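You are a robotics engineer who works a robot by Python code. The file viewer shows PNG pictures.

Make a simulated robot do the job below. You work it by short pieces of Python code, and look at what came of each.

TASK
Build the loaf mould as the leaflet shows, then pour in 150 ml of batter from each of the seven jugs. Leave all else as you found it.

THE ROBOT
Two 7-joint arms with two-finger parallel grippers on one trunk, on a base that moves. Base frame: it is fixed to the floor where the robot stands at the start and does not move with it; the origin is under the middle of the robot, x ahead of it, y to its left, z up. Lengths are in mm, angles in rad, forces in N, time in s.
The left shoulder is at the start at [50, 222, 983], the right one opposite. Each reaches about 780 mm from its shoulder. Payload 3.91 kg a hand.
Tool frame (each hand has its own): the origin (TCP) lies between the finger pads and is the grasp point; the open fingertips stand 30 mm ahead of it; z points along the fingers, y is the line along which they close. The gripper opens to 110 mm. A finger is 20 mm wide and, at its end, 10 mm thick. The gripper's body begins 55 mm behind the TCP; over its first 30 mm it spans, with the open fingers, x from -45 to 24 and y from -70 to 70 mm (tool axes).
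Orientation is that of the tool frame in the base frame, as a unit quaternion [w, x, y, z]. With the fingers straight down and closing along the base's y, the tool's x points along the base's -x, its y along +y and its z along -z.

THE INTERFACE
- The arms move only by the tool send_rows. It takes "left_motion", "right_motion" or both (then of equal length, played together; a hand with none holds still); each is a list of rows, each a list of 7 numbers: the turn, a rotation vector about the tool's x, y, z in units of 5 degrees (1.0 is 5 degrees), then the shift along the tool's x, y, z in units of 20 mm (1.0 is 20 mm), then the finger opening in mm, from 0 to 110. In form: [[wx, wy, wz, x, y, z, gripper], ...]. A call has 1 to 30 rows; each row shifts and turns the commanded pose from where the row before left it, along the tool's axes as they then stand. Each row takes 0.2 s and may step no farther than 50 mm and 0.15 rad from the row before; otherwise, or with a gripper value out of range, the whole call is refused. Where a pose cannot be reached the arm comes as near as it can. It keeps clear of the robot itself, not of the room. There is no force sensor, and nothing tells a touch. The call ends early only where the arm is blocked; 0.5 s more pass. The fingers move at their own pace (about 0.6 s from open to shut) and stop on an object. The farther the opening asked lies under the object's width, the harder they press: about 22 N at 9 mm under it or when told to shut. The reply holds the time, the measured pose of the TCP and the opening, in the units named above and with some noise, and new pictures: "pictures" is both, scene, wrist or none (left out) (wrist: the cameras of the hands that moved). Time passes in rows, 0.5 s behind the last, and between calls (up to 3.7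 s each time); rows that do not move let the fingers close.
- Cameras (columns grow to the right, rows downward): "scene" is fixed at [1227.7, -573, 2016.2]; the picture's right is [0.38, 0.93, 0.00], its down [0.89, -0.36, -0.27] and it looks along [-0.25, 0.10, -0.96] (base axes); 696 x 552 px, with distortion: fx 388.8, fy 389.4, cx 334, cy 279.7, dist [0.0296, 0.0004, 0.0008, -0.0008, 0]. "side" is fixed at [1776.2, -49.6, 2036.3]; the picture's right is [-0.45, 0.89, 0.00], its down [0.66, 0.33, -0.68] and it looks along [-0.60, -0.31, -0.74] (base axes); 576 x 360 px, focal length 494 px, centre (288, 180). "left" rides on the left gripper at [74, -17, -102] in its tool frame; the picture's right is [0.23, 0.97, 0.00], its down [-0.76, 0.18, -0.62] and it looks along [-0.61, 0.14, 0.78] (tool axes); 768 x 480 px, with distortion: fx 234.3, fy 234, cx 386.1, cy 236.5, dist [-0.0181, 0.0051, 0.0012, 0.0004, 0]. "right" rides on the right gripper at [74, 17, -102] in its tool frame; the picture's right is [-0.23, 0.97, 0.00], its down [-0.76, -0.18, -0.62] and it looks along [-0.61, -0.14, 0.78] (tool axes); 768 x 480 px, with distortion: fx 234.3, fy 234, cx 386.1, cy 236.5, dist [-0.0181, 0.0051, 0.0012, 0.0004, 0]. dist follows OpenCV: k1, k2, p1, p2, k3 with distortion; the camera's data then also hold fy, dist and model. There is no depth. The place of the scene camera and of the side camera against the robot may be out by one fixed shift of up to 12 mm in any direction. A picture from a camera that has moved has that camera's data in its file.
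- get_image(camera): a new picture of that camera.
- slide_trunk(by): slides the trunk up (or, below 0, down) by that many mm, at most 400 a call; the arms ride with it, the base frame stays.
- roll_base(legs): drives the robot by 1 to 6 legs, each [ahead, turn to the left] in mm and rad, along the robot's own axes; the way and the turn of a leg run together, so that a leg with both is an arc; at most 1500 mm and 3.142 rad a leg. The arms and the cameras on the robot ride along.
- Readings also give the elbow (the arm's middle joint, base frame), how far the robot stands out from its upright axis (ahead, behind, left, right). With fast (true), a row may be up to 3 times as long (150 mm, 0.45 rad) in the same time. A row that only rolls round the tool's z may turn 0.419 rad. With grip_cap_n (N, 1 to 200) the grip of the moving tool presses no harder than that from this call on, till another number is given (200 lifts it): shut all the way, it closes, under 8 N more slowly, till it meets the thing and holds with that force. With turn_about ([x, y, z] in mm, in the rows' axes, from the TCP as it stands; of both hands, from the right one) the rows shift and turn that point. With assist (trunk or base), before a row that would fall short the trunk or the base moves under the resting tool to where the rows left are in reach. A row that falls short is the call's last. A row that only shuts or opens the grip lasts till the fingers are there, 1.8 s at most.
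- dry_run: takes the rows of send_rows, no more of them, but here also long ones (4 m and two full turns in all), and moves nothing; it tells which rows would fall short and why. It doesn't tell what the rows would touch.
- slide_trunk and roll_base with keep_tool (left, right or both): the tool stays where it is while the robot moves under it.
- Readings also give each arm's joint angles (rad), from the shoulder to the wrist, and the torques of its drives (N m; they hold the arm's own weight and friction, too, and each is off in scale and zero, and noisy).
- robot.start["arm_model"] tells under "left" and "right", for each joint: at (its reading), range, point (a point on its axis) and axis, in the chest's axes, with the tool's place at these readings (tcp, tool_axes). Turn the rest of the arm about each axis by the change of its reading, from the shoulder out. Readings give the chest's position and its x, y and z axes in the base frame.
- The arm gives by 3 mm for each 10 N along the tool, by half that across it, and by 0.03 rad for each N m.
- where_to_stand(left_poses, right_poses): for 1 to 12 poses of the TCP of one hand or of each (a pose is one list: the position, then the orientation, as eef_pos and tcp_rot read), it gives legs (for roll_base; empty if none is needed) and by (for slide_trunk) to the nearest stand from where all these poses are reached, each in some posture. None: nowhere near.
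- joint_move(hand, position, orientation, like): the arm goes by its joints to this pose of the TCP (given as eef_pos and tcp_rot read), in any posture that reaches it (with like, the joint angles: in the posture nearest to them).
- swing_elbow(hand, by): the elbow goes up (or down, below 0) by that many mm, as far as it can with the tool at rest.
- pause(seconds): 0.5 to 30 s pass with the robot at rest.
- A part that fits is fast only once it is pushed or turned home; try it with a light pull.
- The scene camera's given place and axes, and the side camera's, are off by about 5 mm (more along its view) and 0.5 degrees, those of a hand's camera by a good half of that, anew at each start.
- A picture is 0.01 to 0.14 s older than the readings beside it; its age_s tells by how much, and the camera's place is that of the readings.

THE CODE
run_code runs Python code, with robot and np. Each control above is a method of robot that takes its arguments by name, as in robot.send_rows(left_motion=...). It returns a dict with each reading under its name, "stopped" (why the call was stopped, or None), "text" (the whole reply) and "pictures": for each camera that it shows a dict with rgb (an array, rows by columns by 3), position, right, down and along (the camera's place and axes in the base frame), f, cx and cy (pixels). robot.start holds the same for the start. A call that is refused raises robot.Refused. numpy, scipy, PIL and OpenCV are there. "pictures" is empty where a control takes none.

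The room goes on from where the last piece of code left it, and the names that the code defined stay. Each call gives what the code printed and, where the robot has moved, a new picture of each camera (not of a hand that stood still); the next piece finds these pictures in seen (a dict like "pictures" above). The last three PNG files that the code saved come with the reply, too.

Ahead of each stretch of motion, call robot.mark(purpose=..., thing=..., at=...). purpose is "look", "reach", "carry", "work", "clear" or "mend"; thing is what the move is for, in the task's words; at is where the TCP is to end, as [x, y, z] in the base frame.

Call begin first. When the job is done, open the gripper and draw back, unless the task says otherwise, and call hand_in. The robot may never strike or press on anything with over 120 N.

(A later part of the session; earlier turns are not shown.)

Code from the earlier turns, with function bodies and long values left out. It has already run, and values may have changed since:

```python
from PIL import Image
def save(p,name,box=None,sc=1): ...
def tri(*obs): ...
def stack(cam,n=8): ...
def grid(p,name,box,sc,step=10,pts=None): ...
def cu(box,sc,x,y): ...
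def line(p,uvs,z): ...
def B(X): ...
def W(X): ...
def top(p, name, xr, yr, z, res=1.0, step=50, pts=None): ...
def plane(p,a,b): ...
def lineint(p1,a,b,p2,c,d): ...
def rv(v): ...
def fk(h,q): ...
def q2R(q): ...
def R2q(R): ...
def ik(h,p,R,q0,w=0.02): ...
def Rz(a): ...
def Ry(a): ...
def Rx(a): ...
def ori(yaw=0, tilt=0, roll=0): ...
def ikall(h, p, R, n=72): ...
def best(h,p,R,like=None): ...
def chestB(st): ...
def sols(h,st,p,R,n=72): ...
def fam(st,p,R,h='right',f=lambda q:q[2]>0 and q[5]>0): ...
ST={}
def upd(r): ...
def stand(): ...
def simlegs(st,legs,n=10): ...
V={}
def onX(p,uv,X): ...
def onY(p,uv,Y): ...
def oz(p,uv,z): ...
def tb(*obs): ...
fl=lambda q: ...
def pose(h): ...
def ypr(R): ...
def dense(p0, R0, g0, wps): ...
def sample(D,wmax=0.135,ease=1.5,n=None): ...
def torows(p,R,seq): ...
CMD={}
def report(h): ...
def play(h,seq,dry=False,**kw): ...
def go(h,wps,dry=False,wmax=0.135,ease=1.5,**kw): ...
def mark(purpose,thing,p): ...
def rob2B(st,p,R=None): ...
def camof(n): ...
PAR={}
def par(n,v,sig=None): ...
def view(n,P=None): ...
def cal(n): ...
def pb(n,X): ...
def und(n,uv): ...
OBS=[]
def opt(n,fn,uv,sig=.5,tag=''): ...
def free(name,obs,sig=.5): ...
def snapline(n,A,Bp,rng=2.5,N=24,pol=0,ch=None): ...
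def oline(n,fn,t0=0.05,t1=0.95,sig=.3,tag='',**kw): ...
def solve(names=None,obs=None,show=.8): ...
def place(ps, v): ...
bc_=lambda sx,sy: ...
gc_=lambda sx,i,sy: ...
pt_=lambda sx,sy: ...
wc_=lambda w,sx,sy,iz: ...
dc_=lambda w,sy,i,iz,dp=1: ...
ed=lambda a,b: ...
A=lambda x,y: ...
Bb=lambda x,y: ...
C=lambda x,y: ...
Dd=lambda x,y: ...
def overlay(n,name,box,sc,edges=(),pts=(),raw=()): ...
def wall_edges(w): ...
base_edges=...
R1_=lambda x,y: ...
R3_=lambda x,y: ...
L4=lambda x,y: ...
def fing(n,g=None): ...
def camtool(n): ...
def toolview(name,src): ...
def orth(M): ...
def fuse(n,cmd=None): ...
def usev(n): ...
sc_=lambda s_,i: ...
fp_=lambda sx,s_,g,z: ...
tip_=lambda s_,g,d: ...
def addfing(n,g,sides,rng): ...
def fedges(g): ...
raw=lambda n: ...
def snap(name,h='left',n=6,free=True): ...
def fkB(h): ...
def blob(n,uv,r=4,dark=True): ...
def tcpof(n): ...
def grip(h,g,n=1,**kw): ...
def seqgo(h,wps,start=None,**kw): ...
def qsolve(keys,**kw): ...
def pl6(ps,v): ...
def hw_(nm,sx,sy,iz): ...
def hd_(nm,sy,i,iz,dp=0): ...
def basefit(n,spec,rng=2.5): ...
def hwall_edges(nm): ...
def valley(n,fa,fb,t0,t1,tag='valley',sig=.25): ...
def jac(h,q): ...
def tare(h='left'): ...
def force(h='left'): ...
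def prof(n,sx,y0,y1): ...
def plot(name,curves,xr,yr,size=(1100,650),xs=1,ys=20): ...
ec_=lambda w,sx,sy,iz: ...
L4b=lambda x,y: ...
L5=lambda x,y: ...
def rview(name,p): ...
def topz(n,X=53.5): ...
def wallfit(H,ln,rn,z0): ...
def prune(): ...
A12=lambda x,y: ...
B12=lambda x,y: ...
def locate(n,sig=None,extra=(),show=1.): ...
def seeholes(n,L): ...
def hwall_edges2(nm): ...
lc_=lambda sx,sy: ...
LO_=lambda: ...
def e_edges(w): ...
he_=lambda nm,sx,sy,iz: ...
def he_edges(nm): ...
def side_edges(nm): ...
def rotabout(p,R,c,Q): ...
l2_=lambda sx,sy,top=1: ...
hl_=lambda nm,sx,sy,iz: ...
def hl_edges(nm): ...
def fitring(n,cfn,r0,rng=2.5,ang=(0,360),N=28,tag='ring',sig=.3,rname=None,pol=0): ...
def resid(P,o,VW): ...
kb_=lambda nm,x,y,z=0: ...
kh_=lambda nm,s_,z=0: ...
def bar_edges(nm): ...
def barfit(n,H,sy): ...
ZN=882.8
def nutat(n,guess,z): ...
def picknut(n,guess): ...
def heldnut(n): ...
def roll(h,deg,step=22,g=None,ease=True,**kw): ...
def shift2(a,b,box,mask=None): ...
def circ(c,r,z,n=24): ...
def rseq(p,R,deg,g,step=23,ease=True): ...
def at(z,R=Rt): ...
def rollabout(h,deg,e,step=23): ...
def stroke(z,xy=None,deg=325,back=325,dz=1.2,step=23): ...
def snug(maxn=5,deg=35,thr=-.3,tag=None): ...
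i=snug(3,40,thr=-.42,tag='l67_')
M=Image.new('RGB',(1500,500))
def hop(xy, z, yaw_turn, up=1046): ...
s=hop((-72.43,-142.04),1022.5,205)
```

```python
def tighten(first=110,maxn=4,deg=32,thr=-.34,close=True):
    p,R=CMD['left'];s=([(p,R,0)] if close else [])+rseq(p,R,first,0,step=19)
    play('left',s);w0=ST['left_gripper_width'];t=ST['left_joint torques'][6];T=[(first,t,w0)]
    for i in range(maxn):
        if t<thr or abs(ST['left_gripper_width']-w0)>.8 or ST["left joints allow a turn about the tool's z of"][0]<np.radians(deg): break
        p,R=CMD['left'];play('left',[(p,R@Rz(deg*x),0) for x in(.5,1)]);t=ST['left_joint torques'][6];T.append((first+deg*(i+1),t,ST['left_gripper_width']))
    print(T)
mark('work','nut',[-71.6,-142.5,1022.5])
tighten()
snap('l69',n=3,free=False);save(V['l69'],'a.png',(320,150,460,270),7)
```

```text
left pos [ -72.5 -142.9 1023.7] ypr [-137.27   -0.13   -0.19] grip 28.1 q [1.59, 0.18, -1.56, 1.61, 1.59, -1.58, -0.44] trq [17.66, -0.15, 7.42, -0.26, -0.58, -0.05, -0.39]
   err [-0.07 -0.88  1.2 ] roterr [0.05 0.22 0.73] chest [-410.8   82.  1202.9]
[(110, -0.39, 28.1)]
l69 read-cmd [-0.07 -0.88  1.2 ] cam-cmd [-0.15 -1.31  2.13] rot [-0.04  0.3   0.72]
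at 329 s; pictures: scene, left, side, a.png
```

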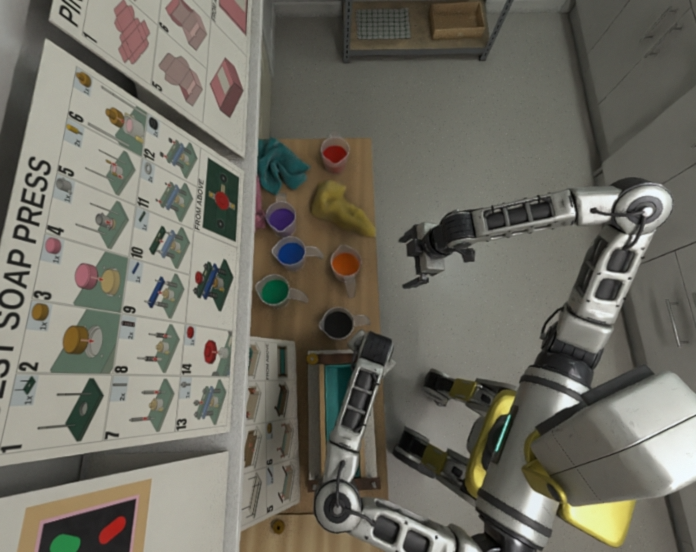

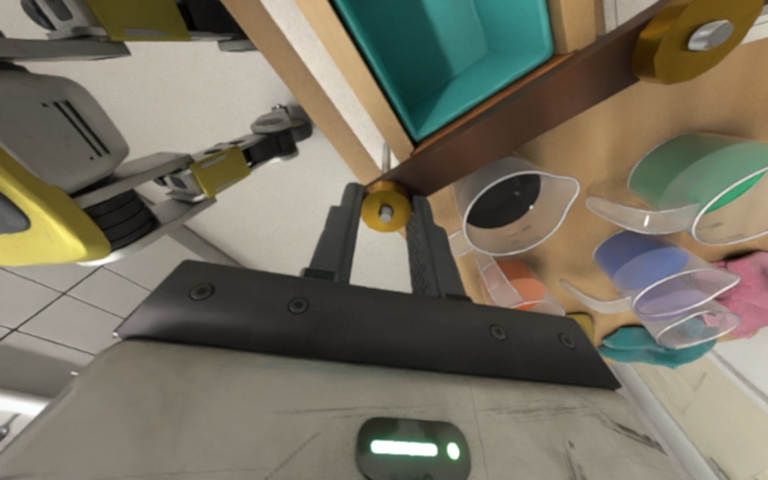

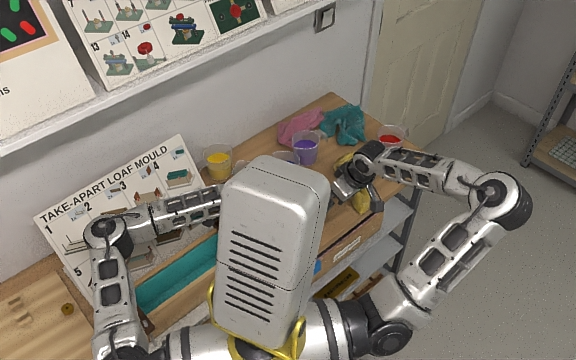

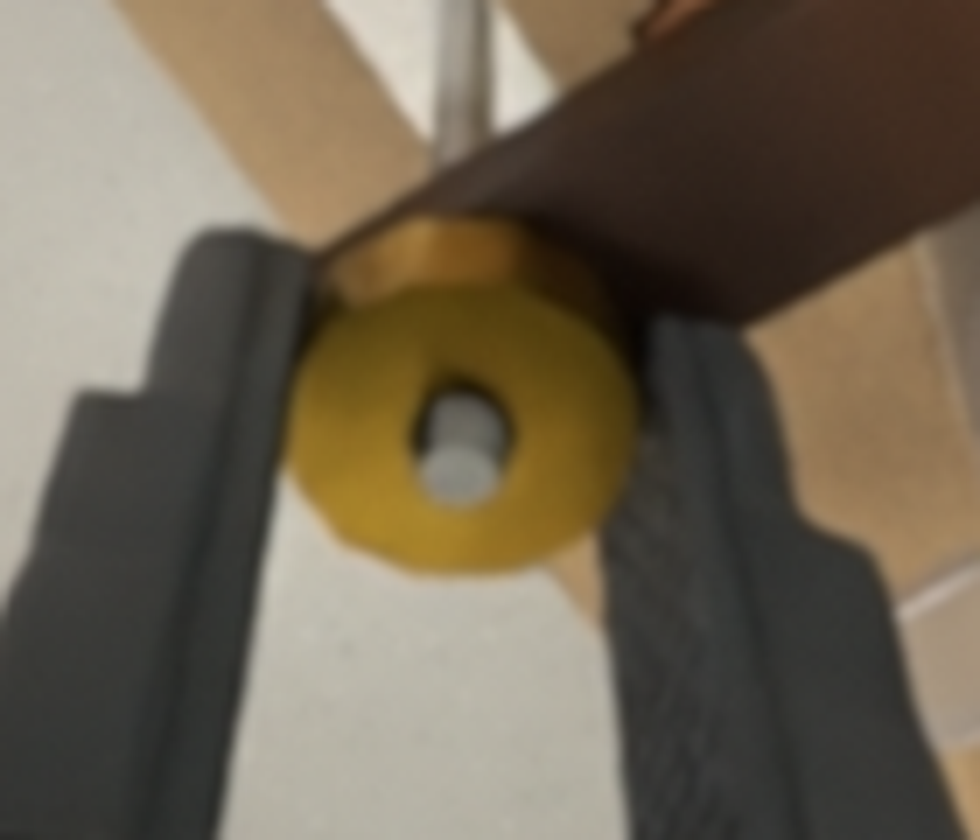

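```python
st=stand()
for hd in(-15,-10,-5):
    s2=st.copy();s2[2]=hd;print(hd)
    for nm,p,R in[('A',(167.8,266.3,900),ori(-90,6)),('D',(-15.5,599.4,900),ori(0)),('nb',(70,153.4,1024),ori(0)),('nf',(-72,153.2,1024),ori(0))]:
        print('  ',nm,fam(s2,p,R,'left',fl))
print(ori(-90,6).round(2))
print(ST['stands out'])
```

```text
-15
   A ([1.42, 0.91, -1.72, 1.33, 1.63, -1.22, -0.91], [-58.0, 447.0, 1170.0], np.float64(0.78))
   D ([1.09, 1.8, -1.6, 1.57, 1.69, -1.08, -0.01], [-270.0, 578.0, 1225.0], np.float64(0.76))
   nb ([1.85, 0.78, -1.9, 1.8, 1.74, -1.4, 1.23], [-43.0, 415.0, 1260.0], np.float64(0.61))
   nf ([1.29, 0.85, -1.22, 2.34, 1.53, -1.79, 1.71], [-53.0, 434.0, 1151.0], np.float64(0.18))
-10
   A ([1.45, 0.75, -1.77, 1.22, 1.68, -1.21, -0.95], [-64.0, 437.0, 1172.0], np.float64(0.79))
   D ([1.0, 1.67, -1.44, 1.53, 1.65, -1.13, 0.02], [-277.0, 586.0, 1211.0], np.float64(0.87))
   nb ([1.86, 0.64, -1.92, 1.7, 1.78, -1.37, 1.18], [-55.0, 408.0, 1267.0], np.float64(0.64))
   nf ([1.4, 0.75, -1.34, 2.26, 1.54, -1.73, 1.67], [-65.0, 438.0, 1168.0], np.float64(0.25))
-5
   A ([1.47, 0.59, -1.81, 1.09, 1.73, -1.21, -1.01], [-72.0, 423.0, 1173.0], np.float64(0.75))
   D ([0.45, 1.52, -0.77, 1.49, 1.55, -1.25, 0.04], [-289.0, 591.0, 1182.0], np.float64(0.76))
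   nb ([1.86, 0.49, -1.93, 1.61, 1.82, -1.35, 1.12], [-69.0, 399.0, 1273.0], np.float64(0.63))
   nf ([1.48, 0.65, -1.44, 2.18, 1.56, -1.68, 1.61], [-79.0, 440.0, 1184.0], np.float64(0.33))
[[-0.    1.    0.  ]
 [ 0.99  0.   -0.1 ]
 [-0.1   0.   -0.99]]
[470.0, 293.0, 306.0, 511.0]
at 329 s; pictures: none, as the robot has not moved
```

```python
p,R=CMD['left'];mark('clear','nut',np.r_[p[:2],1066])
s=[(p,R,44)]+seqgo('left',[(np.r_[p[:2],1066],R@Rz(-24),44,18)],start=(p,R,44),wmax=.145,ease=1)
play('left',s)
mark('reach','nut',[-15.5,599.4,900])
r=upd(robot.roll_base(legs=[[0,float(np.radians(20))]]));print(r['text']);CMD.clear();print(stand());report('left');report('right')
snap('r70','right',6,free=False);snap('l70','left',6,free=False)
save(V['r70'],'a.png',None,1.6)
```

```text
left pos [ -73.3 -142.6 1064.7] ypr [-113.73   -0.3    -0.13] grip 44.1 q [1.65, 0.18, -1.49, 1.6, 1.66, -1.66, -0.04] trq [18.11, 0.12, 7.0, 0.42, -0.01, -0.06, -0.11]
   err [-0.84 -0.53 -1.3 ] roterr [-0.22  0.24  0.27] chest [-410.5   81.8 1202.9]
time: 332.0
left_eef_pos: [1293.5, -563.9, 1065.4]
left_tcp_rot: [-0.001, 0.977, -0.211, -0.002]
left_gripper_width: 44.1
left_joint angles: [1.651, 0.176, -1.492, 1.604, 1.655, -1.656, -0.037]
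left_joint torques: [17.52, -0.04, 7.0, 0.25, 0.02, -0.11, -0.02]
left_elbow: [1568.4, -651.1, 1228.5]
right_eef_pos: [1073.6, -452.3, 1120.2]
right_tcp_rot: [0.123, 0.7, 0.693, -0.123]
right_gripper_width: 110.1
right_joint angles: [-0.291, 2.32, 0.276, 2.046, 2.168, -0.84, 0.065]
right_joint torques: [8.93, 4.62, 4.5, -2.3, -0.05, 0.24, 0.02]
right_elbow: [1081.7, -117.5, 1394.1]
trunk travel left (down, up): [-445.0, 37.0]
robot x, y, heading: [1519.6, -227.4, -2.098]
stands out: [470.0, 293.0, 308.0, 511.0]
chest position: [1522.1, -226.3, 1202.2]
chest axes: [[-0.5033, -0.8641, 0.0002], [0.8641, -0.5033, 0.0004], [-0.0003, 0.0004, 1.0]]
[-409.46   79.61   -9.74 1202.2 ]
left pos [ -15.2  -14.6 1065.4] ypr [-93.91  -0.25  -0.06] grip 44.1 q [1.65, 0.18, -1.49, 1.6, 1.66, -1.66, -0.04] trq [17.52, -0.04, 7.0, 0.25, 0.02, -0.11, -0.02]
right pos [ -42.8 -259.6 1120.2] ypr [ 19.87 -20.03   0.1 ] grip 110.1 q [-0.29, 2.32, 0.28, 2.05, 2.17, -0.84, 0.06] trq [8.93, 4.62, 4.5, -2.3, -0.05, 0.24, 0.02]
at 332 s; pictures: scene, right, left, side, a.png
```

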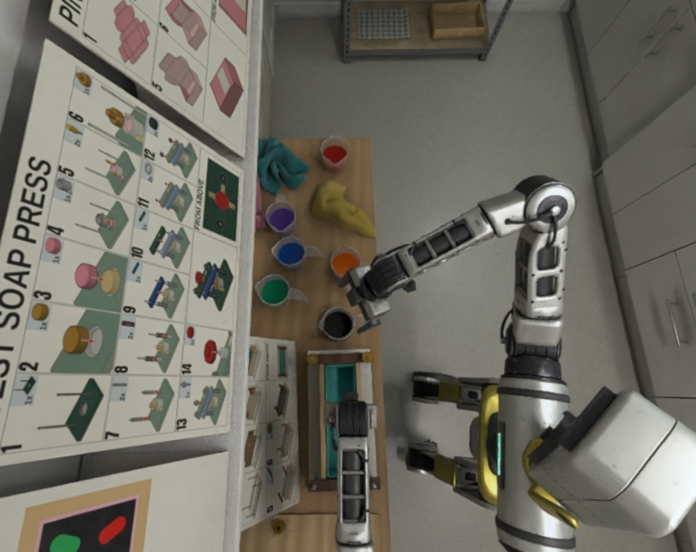

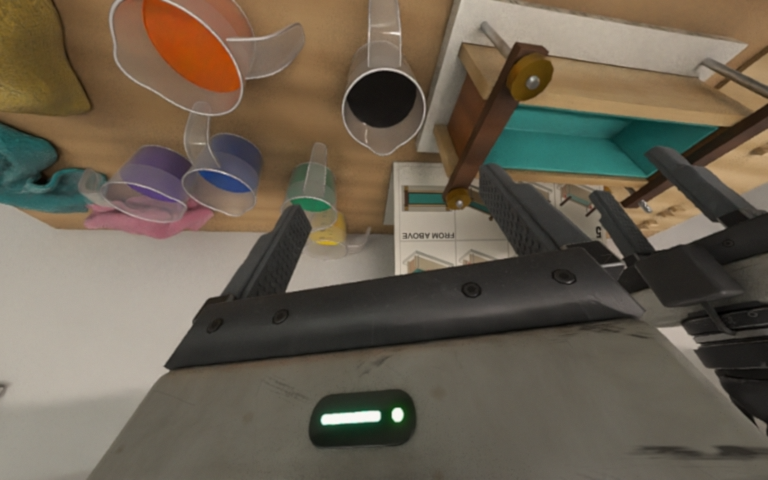

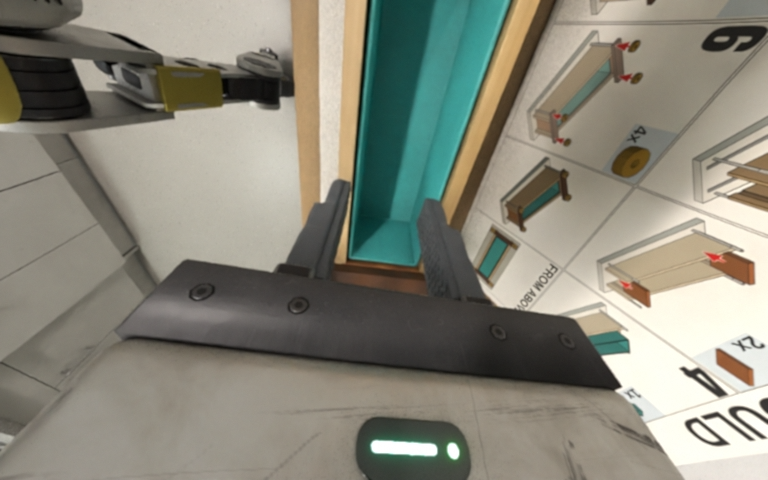

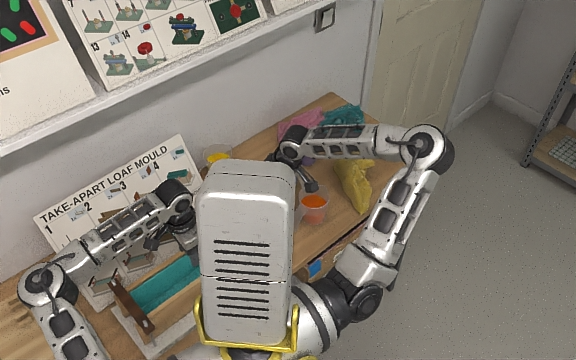

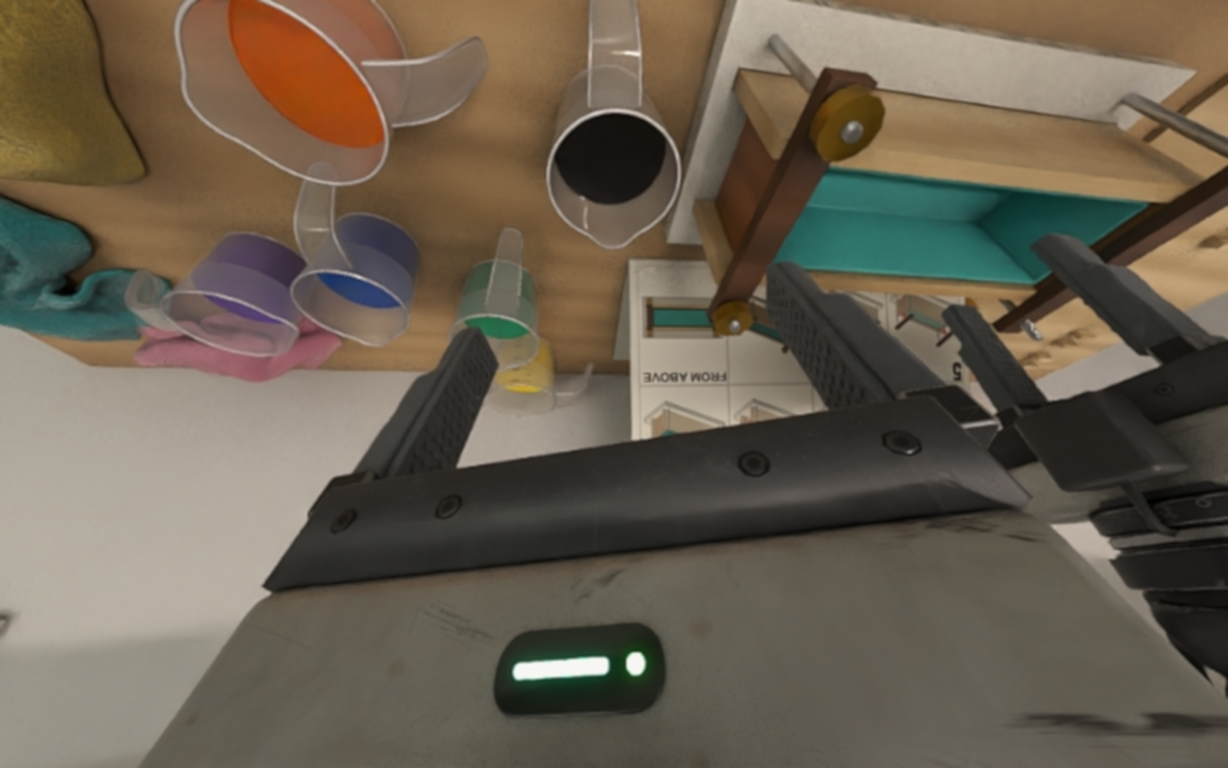

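```python
CMD['left']=(np.array([-15.5,-14.2,1066.]),ori(-94.0))
tg=np.array([-15.5,599.4,922.])
wp=[((-15,260,1066),ori(-55),44,44,90),(tg+[0,0,45],ori(0),44,44,30),(tg,ori(0),44,14)]
go('left',wp,dry=True)
go('left',wp,wmax=.145,ease=2)
snap('l71');c=nutat('l71',PAR['nutD'],ZN)
overlay('l71','a.png',(300,120,470,260),6,edges=circ(c,4,ZN)+circ(c,14.4,ZN))
```

```text
19 rows every row is in reach
left pos [-17.1 599.5 918.3] ypr [-0.15  0.13 -0.19] grip 44.1 q [1.33, 1.7, -1.67, 1.56, 1.61, -1.24, 0.03] trq [5.06, 2.59, 6.59, 0.43, -0.05, 0.02, 0.01]
   err [-1.57  0.11 -3.7 ] roterr [-0.19  0.13 -0.15] chest [-409.7   80.7 1200.7]
l71 read-cmd [-1.57  0.11 -3.7 ] cam-cmd [-1.88 -0.98 -1.47] rot [-0.19  0.15 -0.18]
nut [-14.11 599.49 882.8 ] hole r [3.99]
at 336 s; pictures: scene, left, side, a.png
```

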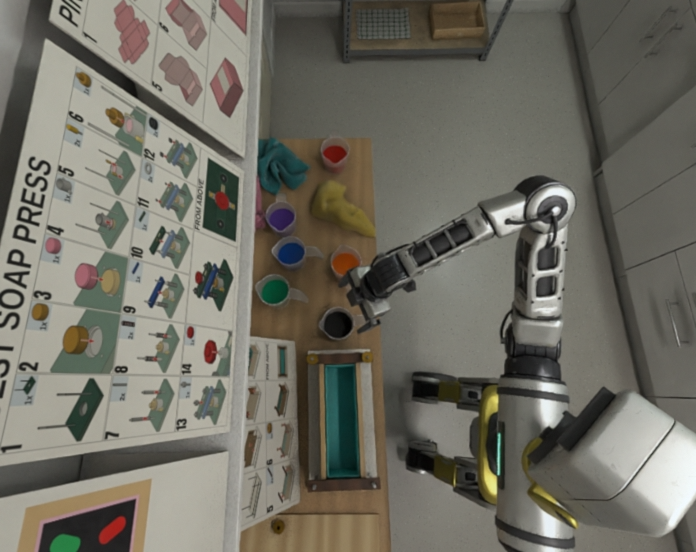

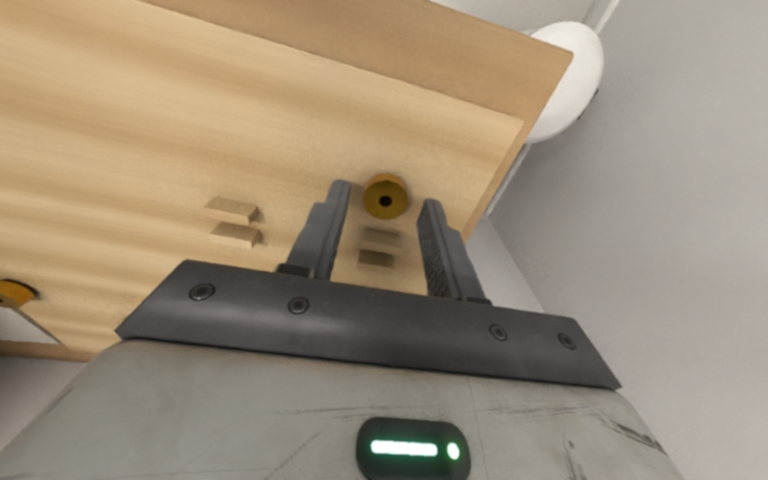

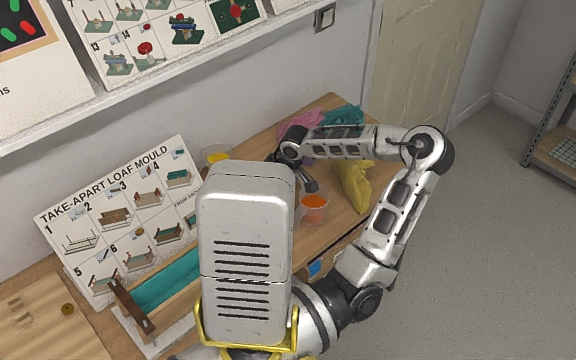

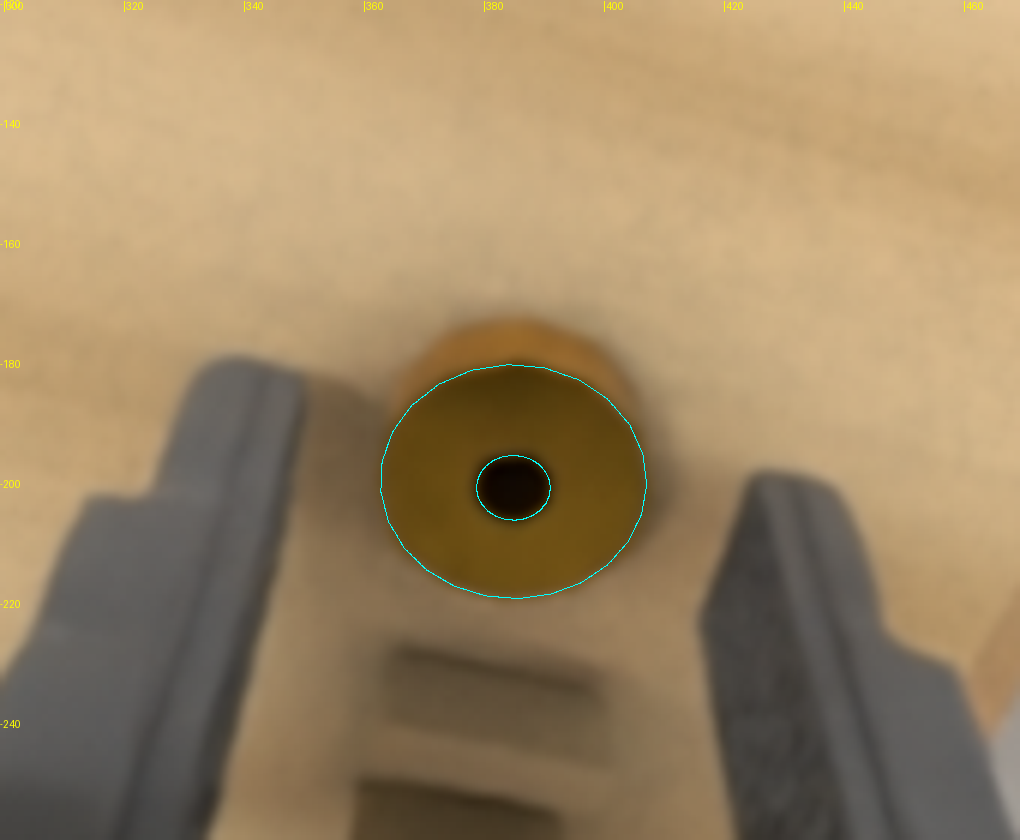

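```python
p,R=CMD['left'];CMD['left']=(p+[-2.0,0,-2.4],rv(np.radians([-.17,.1,0]))@R)
snap('l71');c=nutat('l71',PAR['nutD'],ZN);t,_=tcpof('l71');p0,R=CMD['left'];tgt=p0+(c-t);tgt[2]=900.;R=ori(0);print(tgt-p0);tare()
sq=seqgo('left',[(tgt+[0,0,9],R,None,10,3),(tgt,R,None,5)]);r=play('left',sq+[(tgt,R,0)]);force()
snap('l72');HN=heldnut('l72')
```

```text
l71 read-cmd [ 0.43  0.11 -1.3 ] cam-cmd [ 0.12 -0.98  0.93] rot [-0.02  0.05 -0.18]
nut [-15.23 599.38 882.8 ] hole r [3.97]
[  2.09   0.27 -19.6 ]
left pos [-16.  599.3 898.9] ypr [ 0.1   0.04 -0.25] grip 27.3 q [1.3, 1.66, -1.7, 1.53, 1.62, -1.17, 0.03] trq [5.99, 2.37, 6.56, -0.21, 0.12, 0.05, -0.11]
   err [-0.6  -0.41 -1.1 ] roterr [-0.25  0.04  0.1 ] chest [-409.7   80.7 1200.8]
   hand pushes with N [ 3.4  3.  -0.4] Nm [-0.82  0.62 -0.12]
l72 read-cmd [-0.6  -0.41 -1.1 ] cam-cmd [ 0.29 -0.31  1.12] rot [-0.21 -0.01  0.09]
held nut hole px [384.92 214.12] in tool [-0.   -0.09 17.6 ]
at 338 s; pictures: scene, left, side
```

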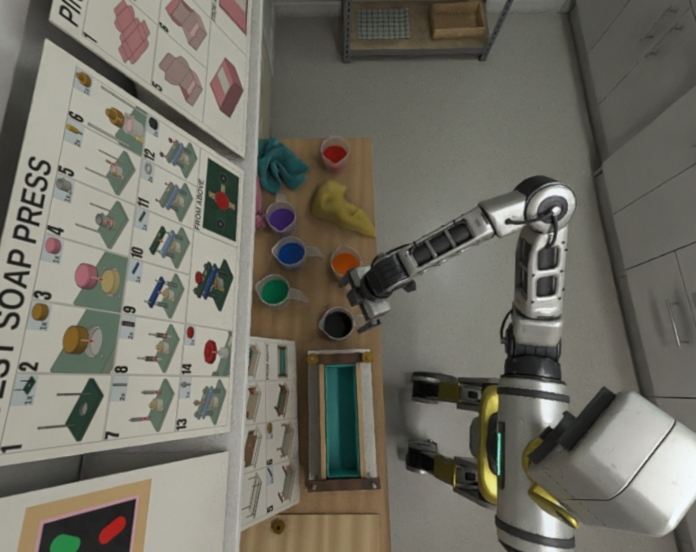

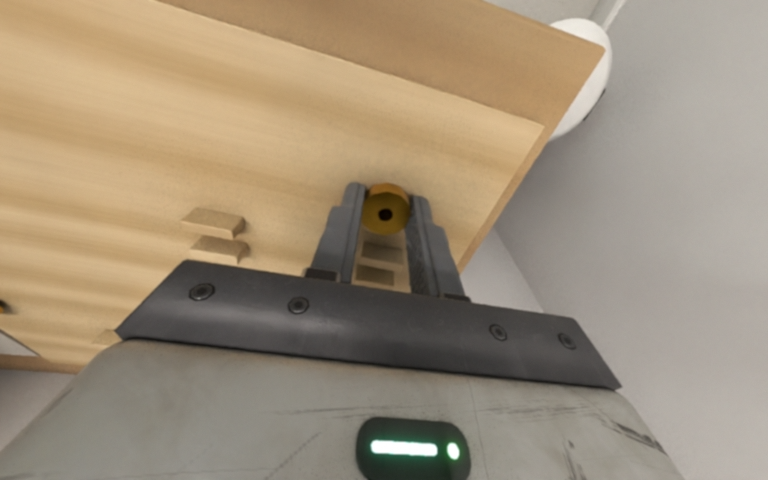

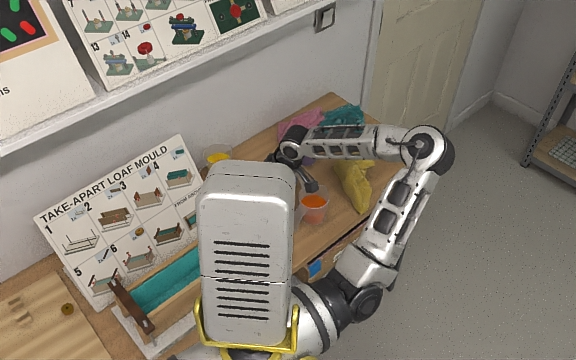

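```python
p,R=CMD['left'];q=np.array([-72.01,153.2,1008]);Rt=ori(62)
tg=np.r_[q[:2]-(Rt@np.r_[HN[:2],0])[:2]-[.3,-.5],1045.]
mark('carry','nut',[-72,153.2,1024])
wp=[(p+[0,0,40],R,0,22,25),((-45,370,1066),ori(25),0,44,90),(tg+[0,0,21],Rt,0,44,18),(tg,Rt,0,10)]
go('left',wp,dry=True)
go('left',wp,ease=2);tare()
snap('l73')
BE=list(base_edges if not callable(base_edges) else base_edges())
overlay('l73','a.png',(60,40,560,300),3,edges=list(bar_edges('KN'))+BE+circ(q,3,1008)+circ(q,4,989)+circ(pt_(1,1)(PAR),3,1008))
```

```text
16 rows every row is in reach
left pos [ -72.9  153.7 1044.3] ypr [61.95 -0.01  0.26] grip 27.3 q [1.63, 0.76, -1.51, 2.25, 1.67, -1.62, 2.74] trq [13.27, 0.33, 6.39, 0.01, -0.03, 0.07, -0.08]
   err [-0.56  0.01 -0.7 ] roterr [ 0.13  0.22 -0.05] chest [-409.8   81.2 1203.3]
l73 read-cmd [-0.56  0.01 -0.7 ] cam-cmd [0.84 0.04 1.61] rot [ 0.14  0.23 -0.05]
at 342 s; pictures: scene, left, side, a.png
```

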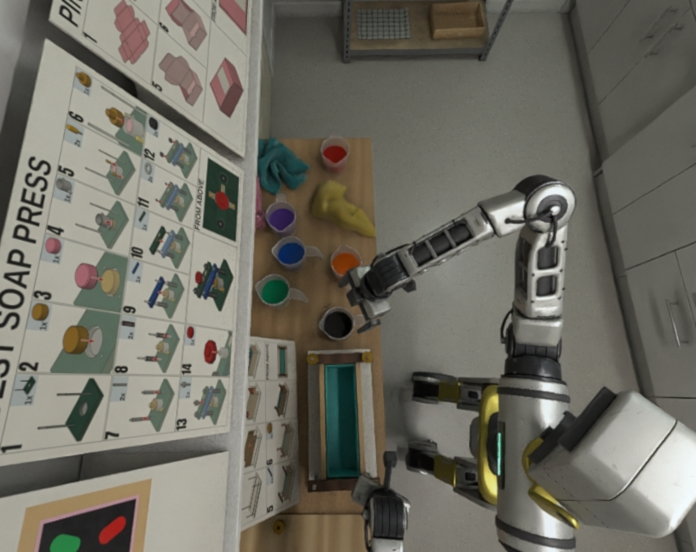

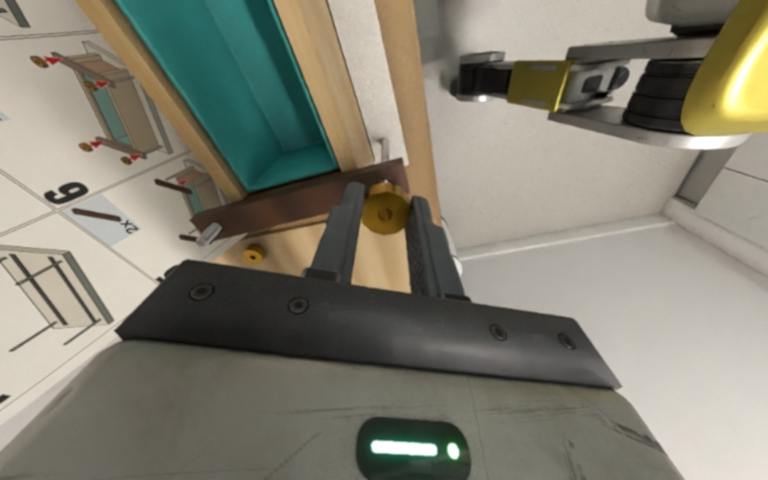

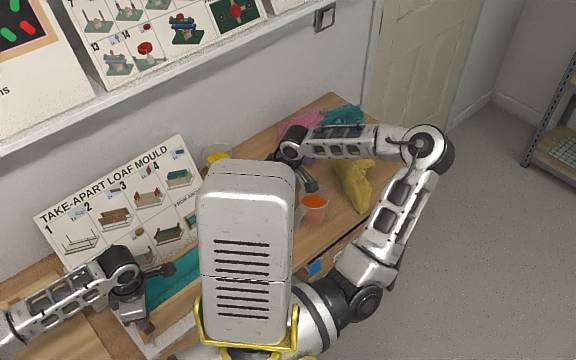

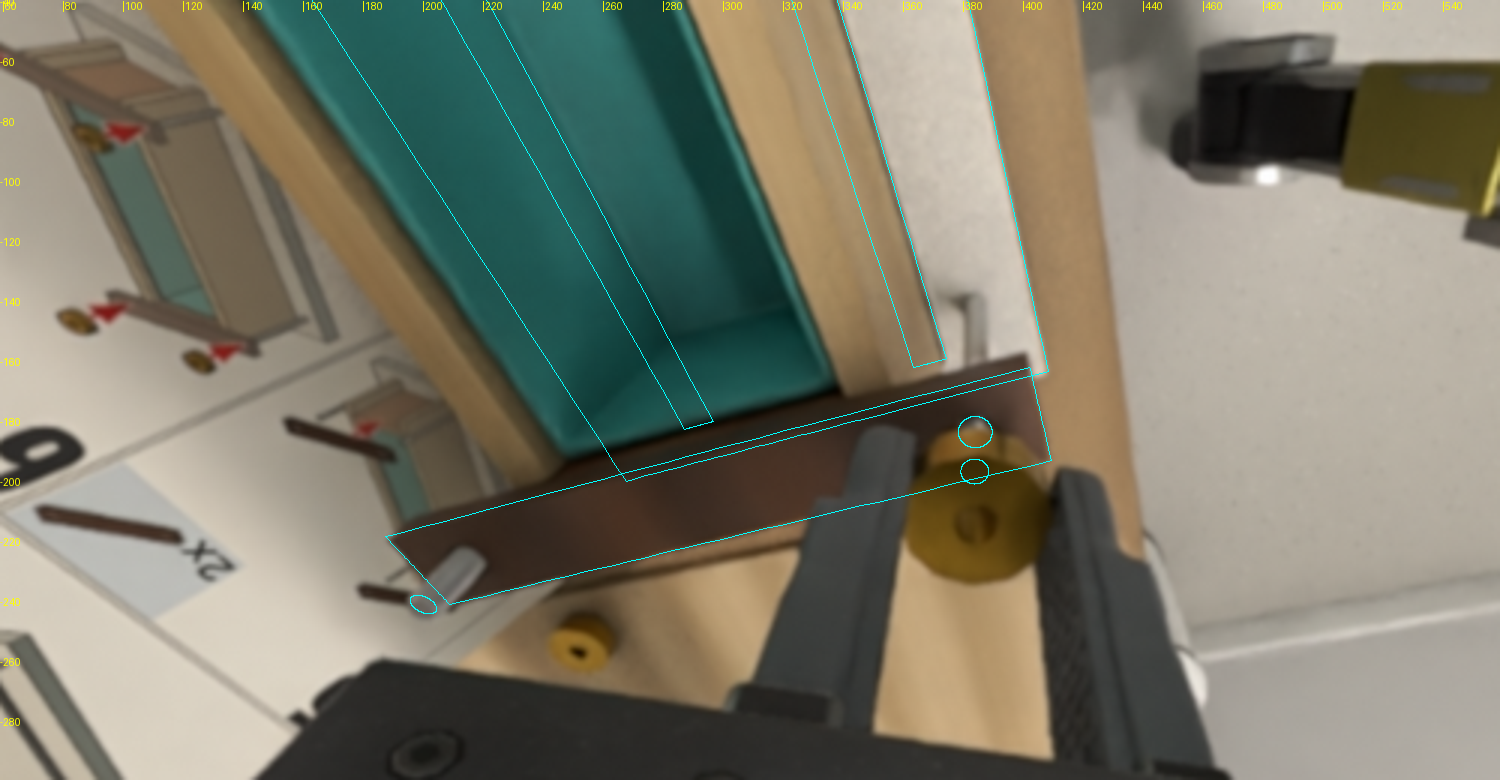

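```python
n='l73'
basefit(n,[('b',-1,0,.62,.96)],rng=3)
fitring(n,pt_(1,1),3.,rng=1.8,ang=(-60,150),N=12,tag='post')
t,Rt=locate(n,sig=1.)
e=q-(t+Rt@np.r_[HN[:2],32]);print('post-nut',e)
overlay('l73','a.png',(170,120,420,260),6,edges=list(bar_edges('KN'))+BE+circ(q,3,1008)+circ(q,4,989)+circ(q,4,883)+circ(pt_(1,1)(PAR),3,1008),raw=OBS[-1]['uv'])
```

```text
Traceback (most recent call last):
  File "code38", line 4, in locate
    solve(['v_'+n]+list(extra),[o for o in OBS if o['n']==n],show=show);t,Rt=tcpof(n);h=camof(n)
    ~~~~~^^^^^^^^^^^^^^^^^^^^^^^^^^^^^^^^^^^^^^^^^^^^^^^^^^^^^^^^^^^^^^
  File "code16", line 59, in solve
    r=least_squares(f,np.concatenate([PAR[n].ravel() for n in names]),loss='soft_l1',f_scale=2.,max_nfev=25)
  File "code16", line 58, in f
    return np.concatenate([resid(P,o,VW)/o['sig'] for o in obs]+[np.ravel((P[n]-PRI[n][0])/PRI[n][1]) for n in names if n in PRI])
                           ~~~~~^^^^^^^^
  File "code63", line 15, in resid
    return (np.linalg.norm(X[:,:2]-C[:2],axis=1)-o['r'](P))*V[o['n']]['f']/t
                                                 ~~~~~~^^^
TypeError: 'NoneType' object is not callable
at 342 s; pictures: none, as the robot has not moved
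```

```python
OBS[-1]['r']=lambda P:3.0
t,Rt=locate(n,sig=1.)
e=q-(t+Rt@np.r_[HN[:2],32]);print('post-nut',e)
overlay('l73','a.png',(170,120,420,260),6,edges=list(bar_edges('KN'))+BE+circ(q,3,1008)+circ(q,4,989)+circ(q,4,883)+circ(pt_(1,1)(PAR),3,1008),raw=OBS[-1]['uv'])
```

```text
l73 tcp [ -72.46  153.14 1044.55] [61.97  0.02  0.19] minus cmd [-0.07 -0.6  -0.45] [ 0.07  0.18 -0.03]
post-nut [ 0.47  0.06 -4.55]
at 342 s; pictures: a.png
```

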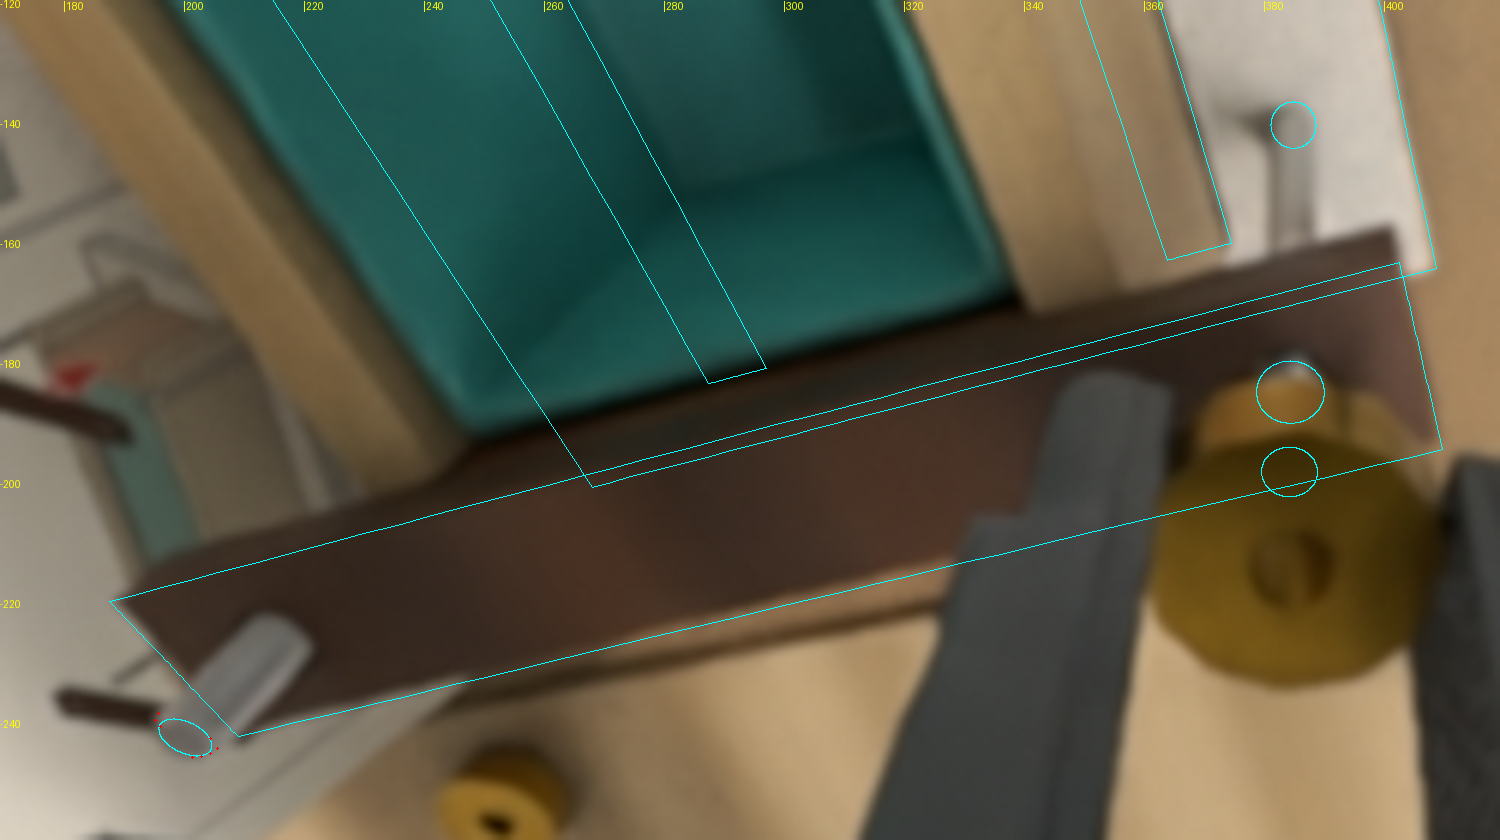

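```python
p,R=CMD['left'];c=p+R@np.r_[HN[:2],0]+[.3,.2,0];Rt=ori(69)
def at(z,R): return np.r_[(c-R@np.r_[HN[:2],0])[:2],z]
mark('work','nut',[-72,153.2,1022])
r=play('left',[(at(1042.5,Rt),Rt,0),(at(1039,Rt),Rt,0),(at(1036,Rt),Rt,0),(at(1034,Rt),Rt,0)]);F,_=force()
assert F[2]>-7
r=play('left',[(at(1031,Rt),Rt,0),(at(1027,Rt),Rt,0),(at(1024,Rt),Rt,0),(at(1022,Rt),Rt,0)]);F,_=force()
print(ST["left joints allow a turn about the tool's z of"]);assert pose('left')[0][2]<1027.5 and ST["left joints allow a turn about the tool's z of"][0]>5.76
p,R=CMD['left'];play('left',rseq(p,R,329,0));force()
stroke(1024.3,deg=329,back=329)
stroke(1023.6,deg=329,back=329)
snap('l74',free=False,n=4);snap('r74','right',4,free=False)
overlay('l74','a.png',(60,40,560,300),3,edges=list(bar_edges('KN'))+circ(pt_(1,1)(PAR),3,1008))
```

```text
left pos [ -71.8  154.1 1034.9] ypr [68.63 -0.07  0.15] grip 27.3 q [1.61, 0.76, -1.52, 2.25, 1.64, -1.61, 2.86] trq [13.06, -0.1, 6.1, -0.1, -0.06, 0.05, -0.11]
   err [0.31 0.14 0.9 ] roterr [ 0.12  0.11 -0.37] chest [-409.8   81.2 1203.3]
   hand pushes with N [ 0.5 -1.9 -1. ] Nm [ 0.37  0.07 -0.03]
left pos [ -71.2  154.1 1025. ] ypr [68.63 -0.07  0.15] grip 27.3 q [1.58, 0.76, -1.54, 2.25, 1.61, -1.6, 2.86] trq [11.39, -0.4, 4.73, -0.16, -0.27, 0.18, -0.15]
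   err [0.94 0.17 3.  ] roterr [ 0.12  0.11 -0.37] chest [-410.4   81.2 1203.4]
   hand pushes with N [ 1.  -3.1 -7.5] Nm [ 0.46 -0.03 -0.07]
[5.76, 0.0]
Traceback (most recent call last):
  File "code115", line 7, in <module>
    print(ST["left joints allow a turn about the tool's z of"]);assert pose('left')[0][2]<1027.5 and ST["left joints allow a turn about the tool's z of"][0]>5.76
                                                                       ^^^^^^^^^^^^^^^^^^^^^^^^^^^^^^^^^^^^^^^^^^^^^^^^^^^^^^^^^^^^^^^^^^^^^^^^^^^^^^^^^^^^^^^^^^
AssertionError
at 344 s; pictures: scene, left, side
```

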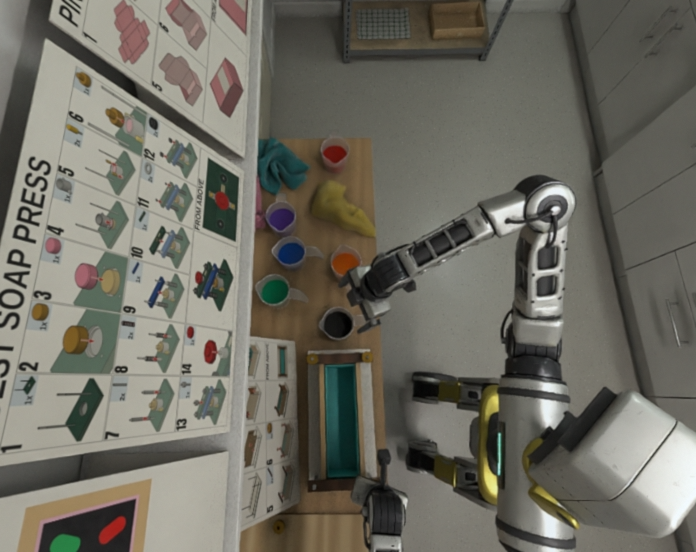

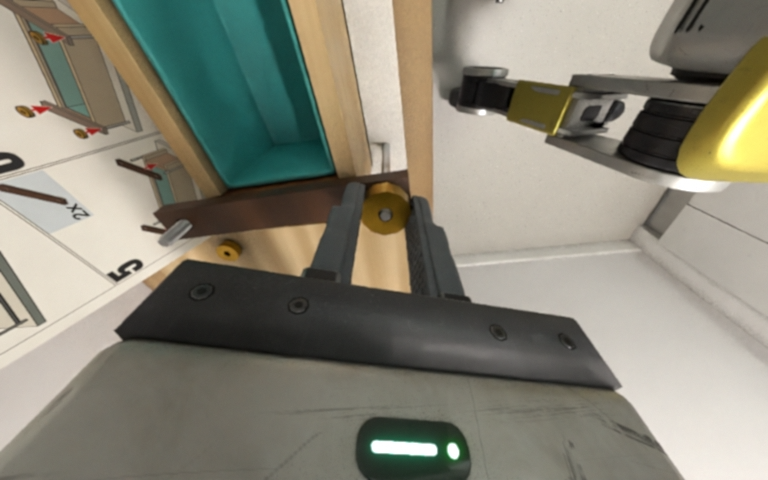

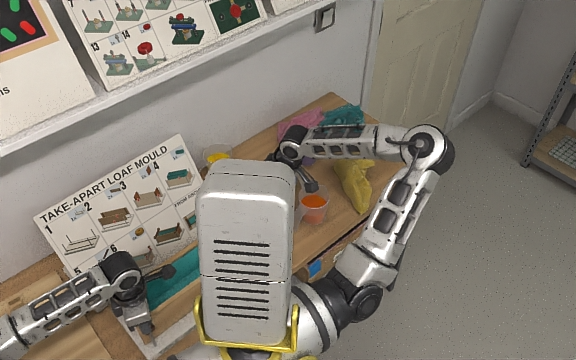

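```python
p,R=CMD['left'];play('left',rseq(p,R,328,0));force()
stroke(1024.3,deg=326,back=326)
stroke(1023.6,deg=326,back=326)
snap('l74',free=False,n=4);snap('r74','right',4,free=False)
overlay('l74','a.png',(60,40,560,300),3,edges=list(bar_edges('KN'))+circ(pt_(1,1)(PAR),3,1008))
```

```text
left pos [ -72.1  153.1 1024.8] ypr [101.17  -0.12  -0.1 ] grip 27.3 q [1.56, 0.76, -1.52, 2.26, 1.59, -1.61, -2.86] trq [11.71, -0.3, 4.52, 0.98, -0.29, 0.25, -0.13]
   err [ 0.02 -0.82  2.8 ] roterr [ 0.14 -0.08  0.17] chest [-410.1   81.1 1203. ]
   hand pushes with N [-3.  -0.7 -7.9] Nm [-0.05 -0.83 -0.05]
left pos [ -72.5  153.8 1022.5] ypr [101.06  -0.22   0.13] grip 27.4 q [1.56, 0.76, -1.52, 2.26, 1.59, -1.61, -2.86] trq [14.48, -0.13, 6.98, 0.51, -0.02, -0.09, -0.07]
   err [-0.44 -0.14 -0.6 ] roterr [0.19 0.17 0.06] chest [-409.4   81.4 1205.1]
   hand pushes with N [-1.8 -0.9  3.5] Nm [ 0.34 -0.36  0.01]
left pos [ -73.1  154.3 1022.7] ypr [101.06   0.1   -0.12] grip 27.4 q [1.56, 0.77, -1.52, 2.26, 1.58, -1.6, -2.86] trq [12.5, -0.48, 6.09, 0.31, -0.04, -0.08, -0.1]
   err [-0.97  0.41  0.3 ] roterr [-0.08 -0.14  0.06] chest [-409.9   81.6 1205.5]
   hand pushes with N [-1.  -2.6 -1.5] Nm [ 0.62 -0.21 -0.02]
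l74 read-cmd [-0.97  0.41  0.3 ] cam-cmd [-0.   -0.87  2.31] rot [-0.01 -0.13  0.04]
at 364 s; pictures: scene, left, side, a.png
```

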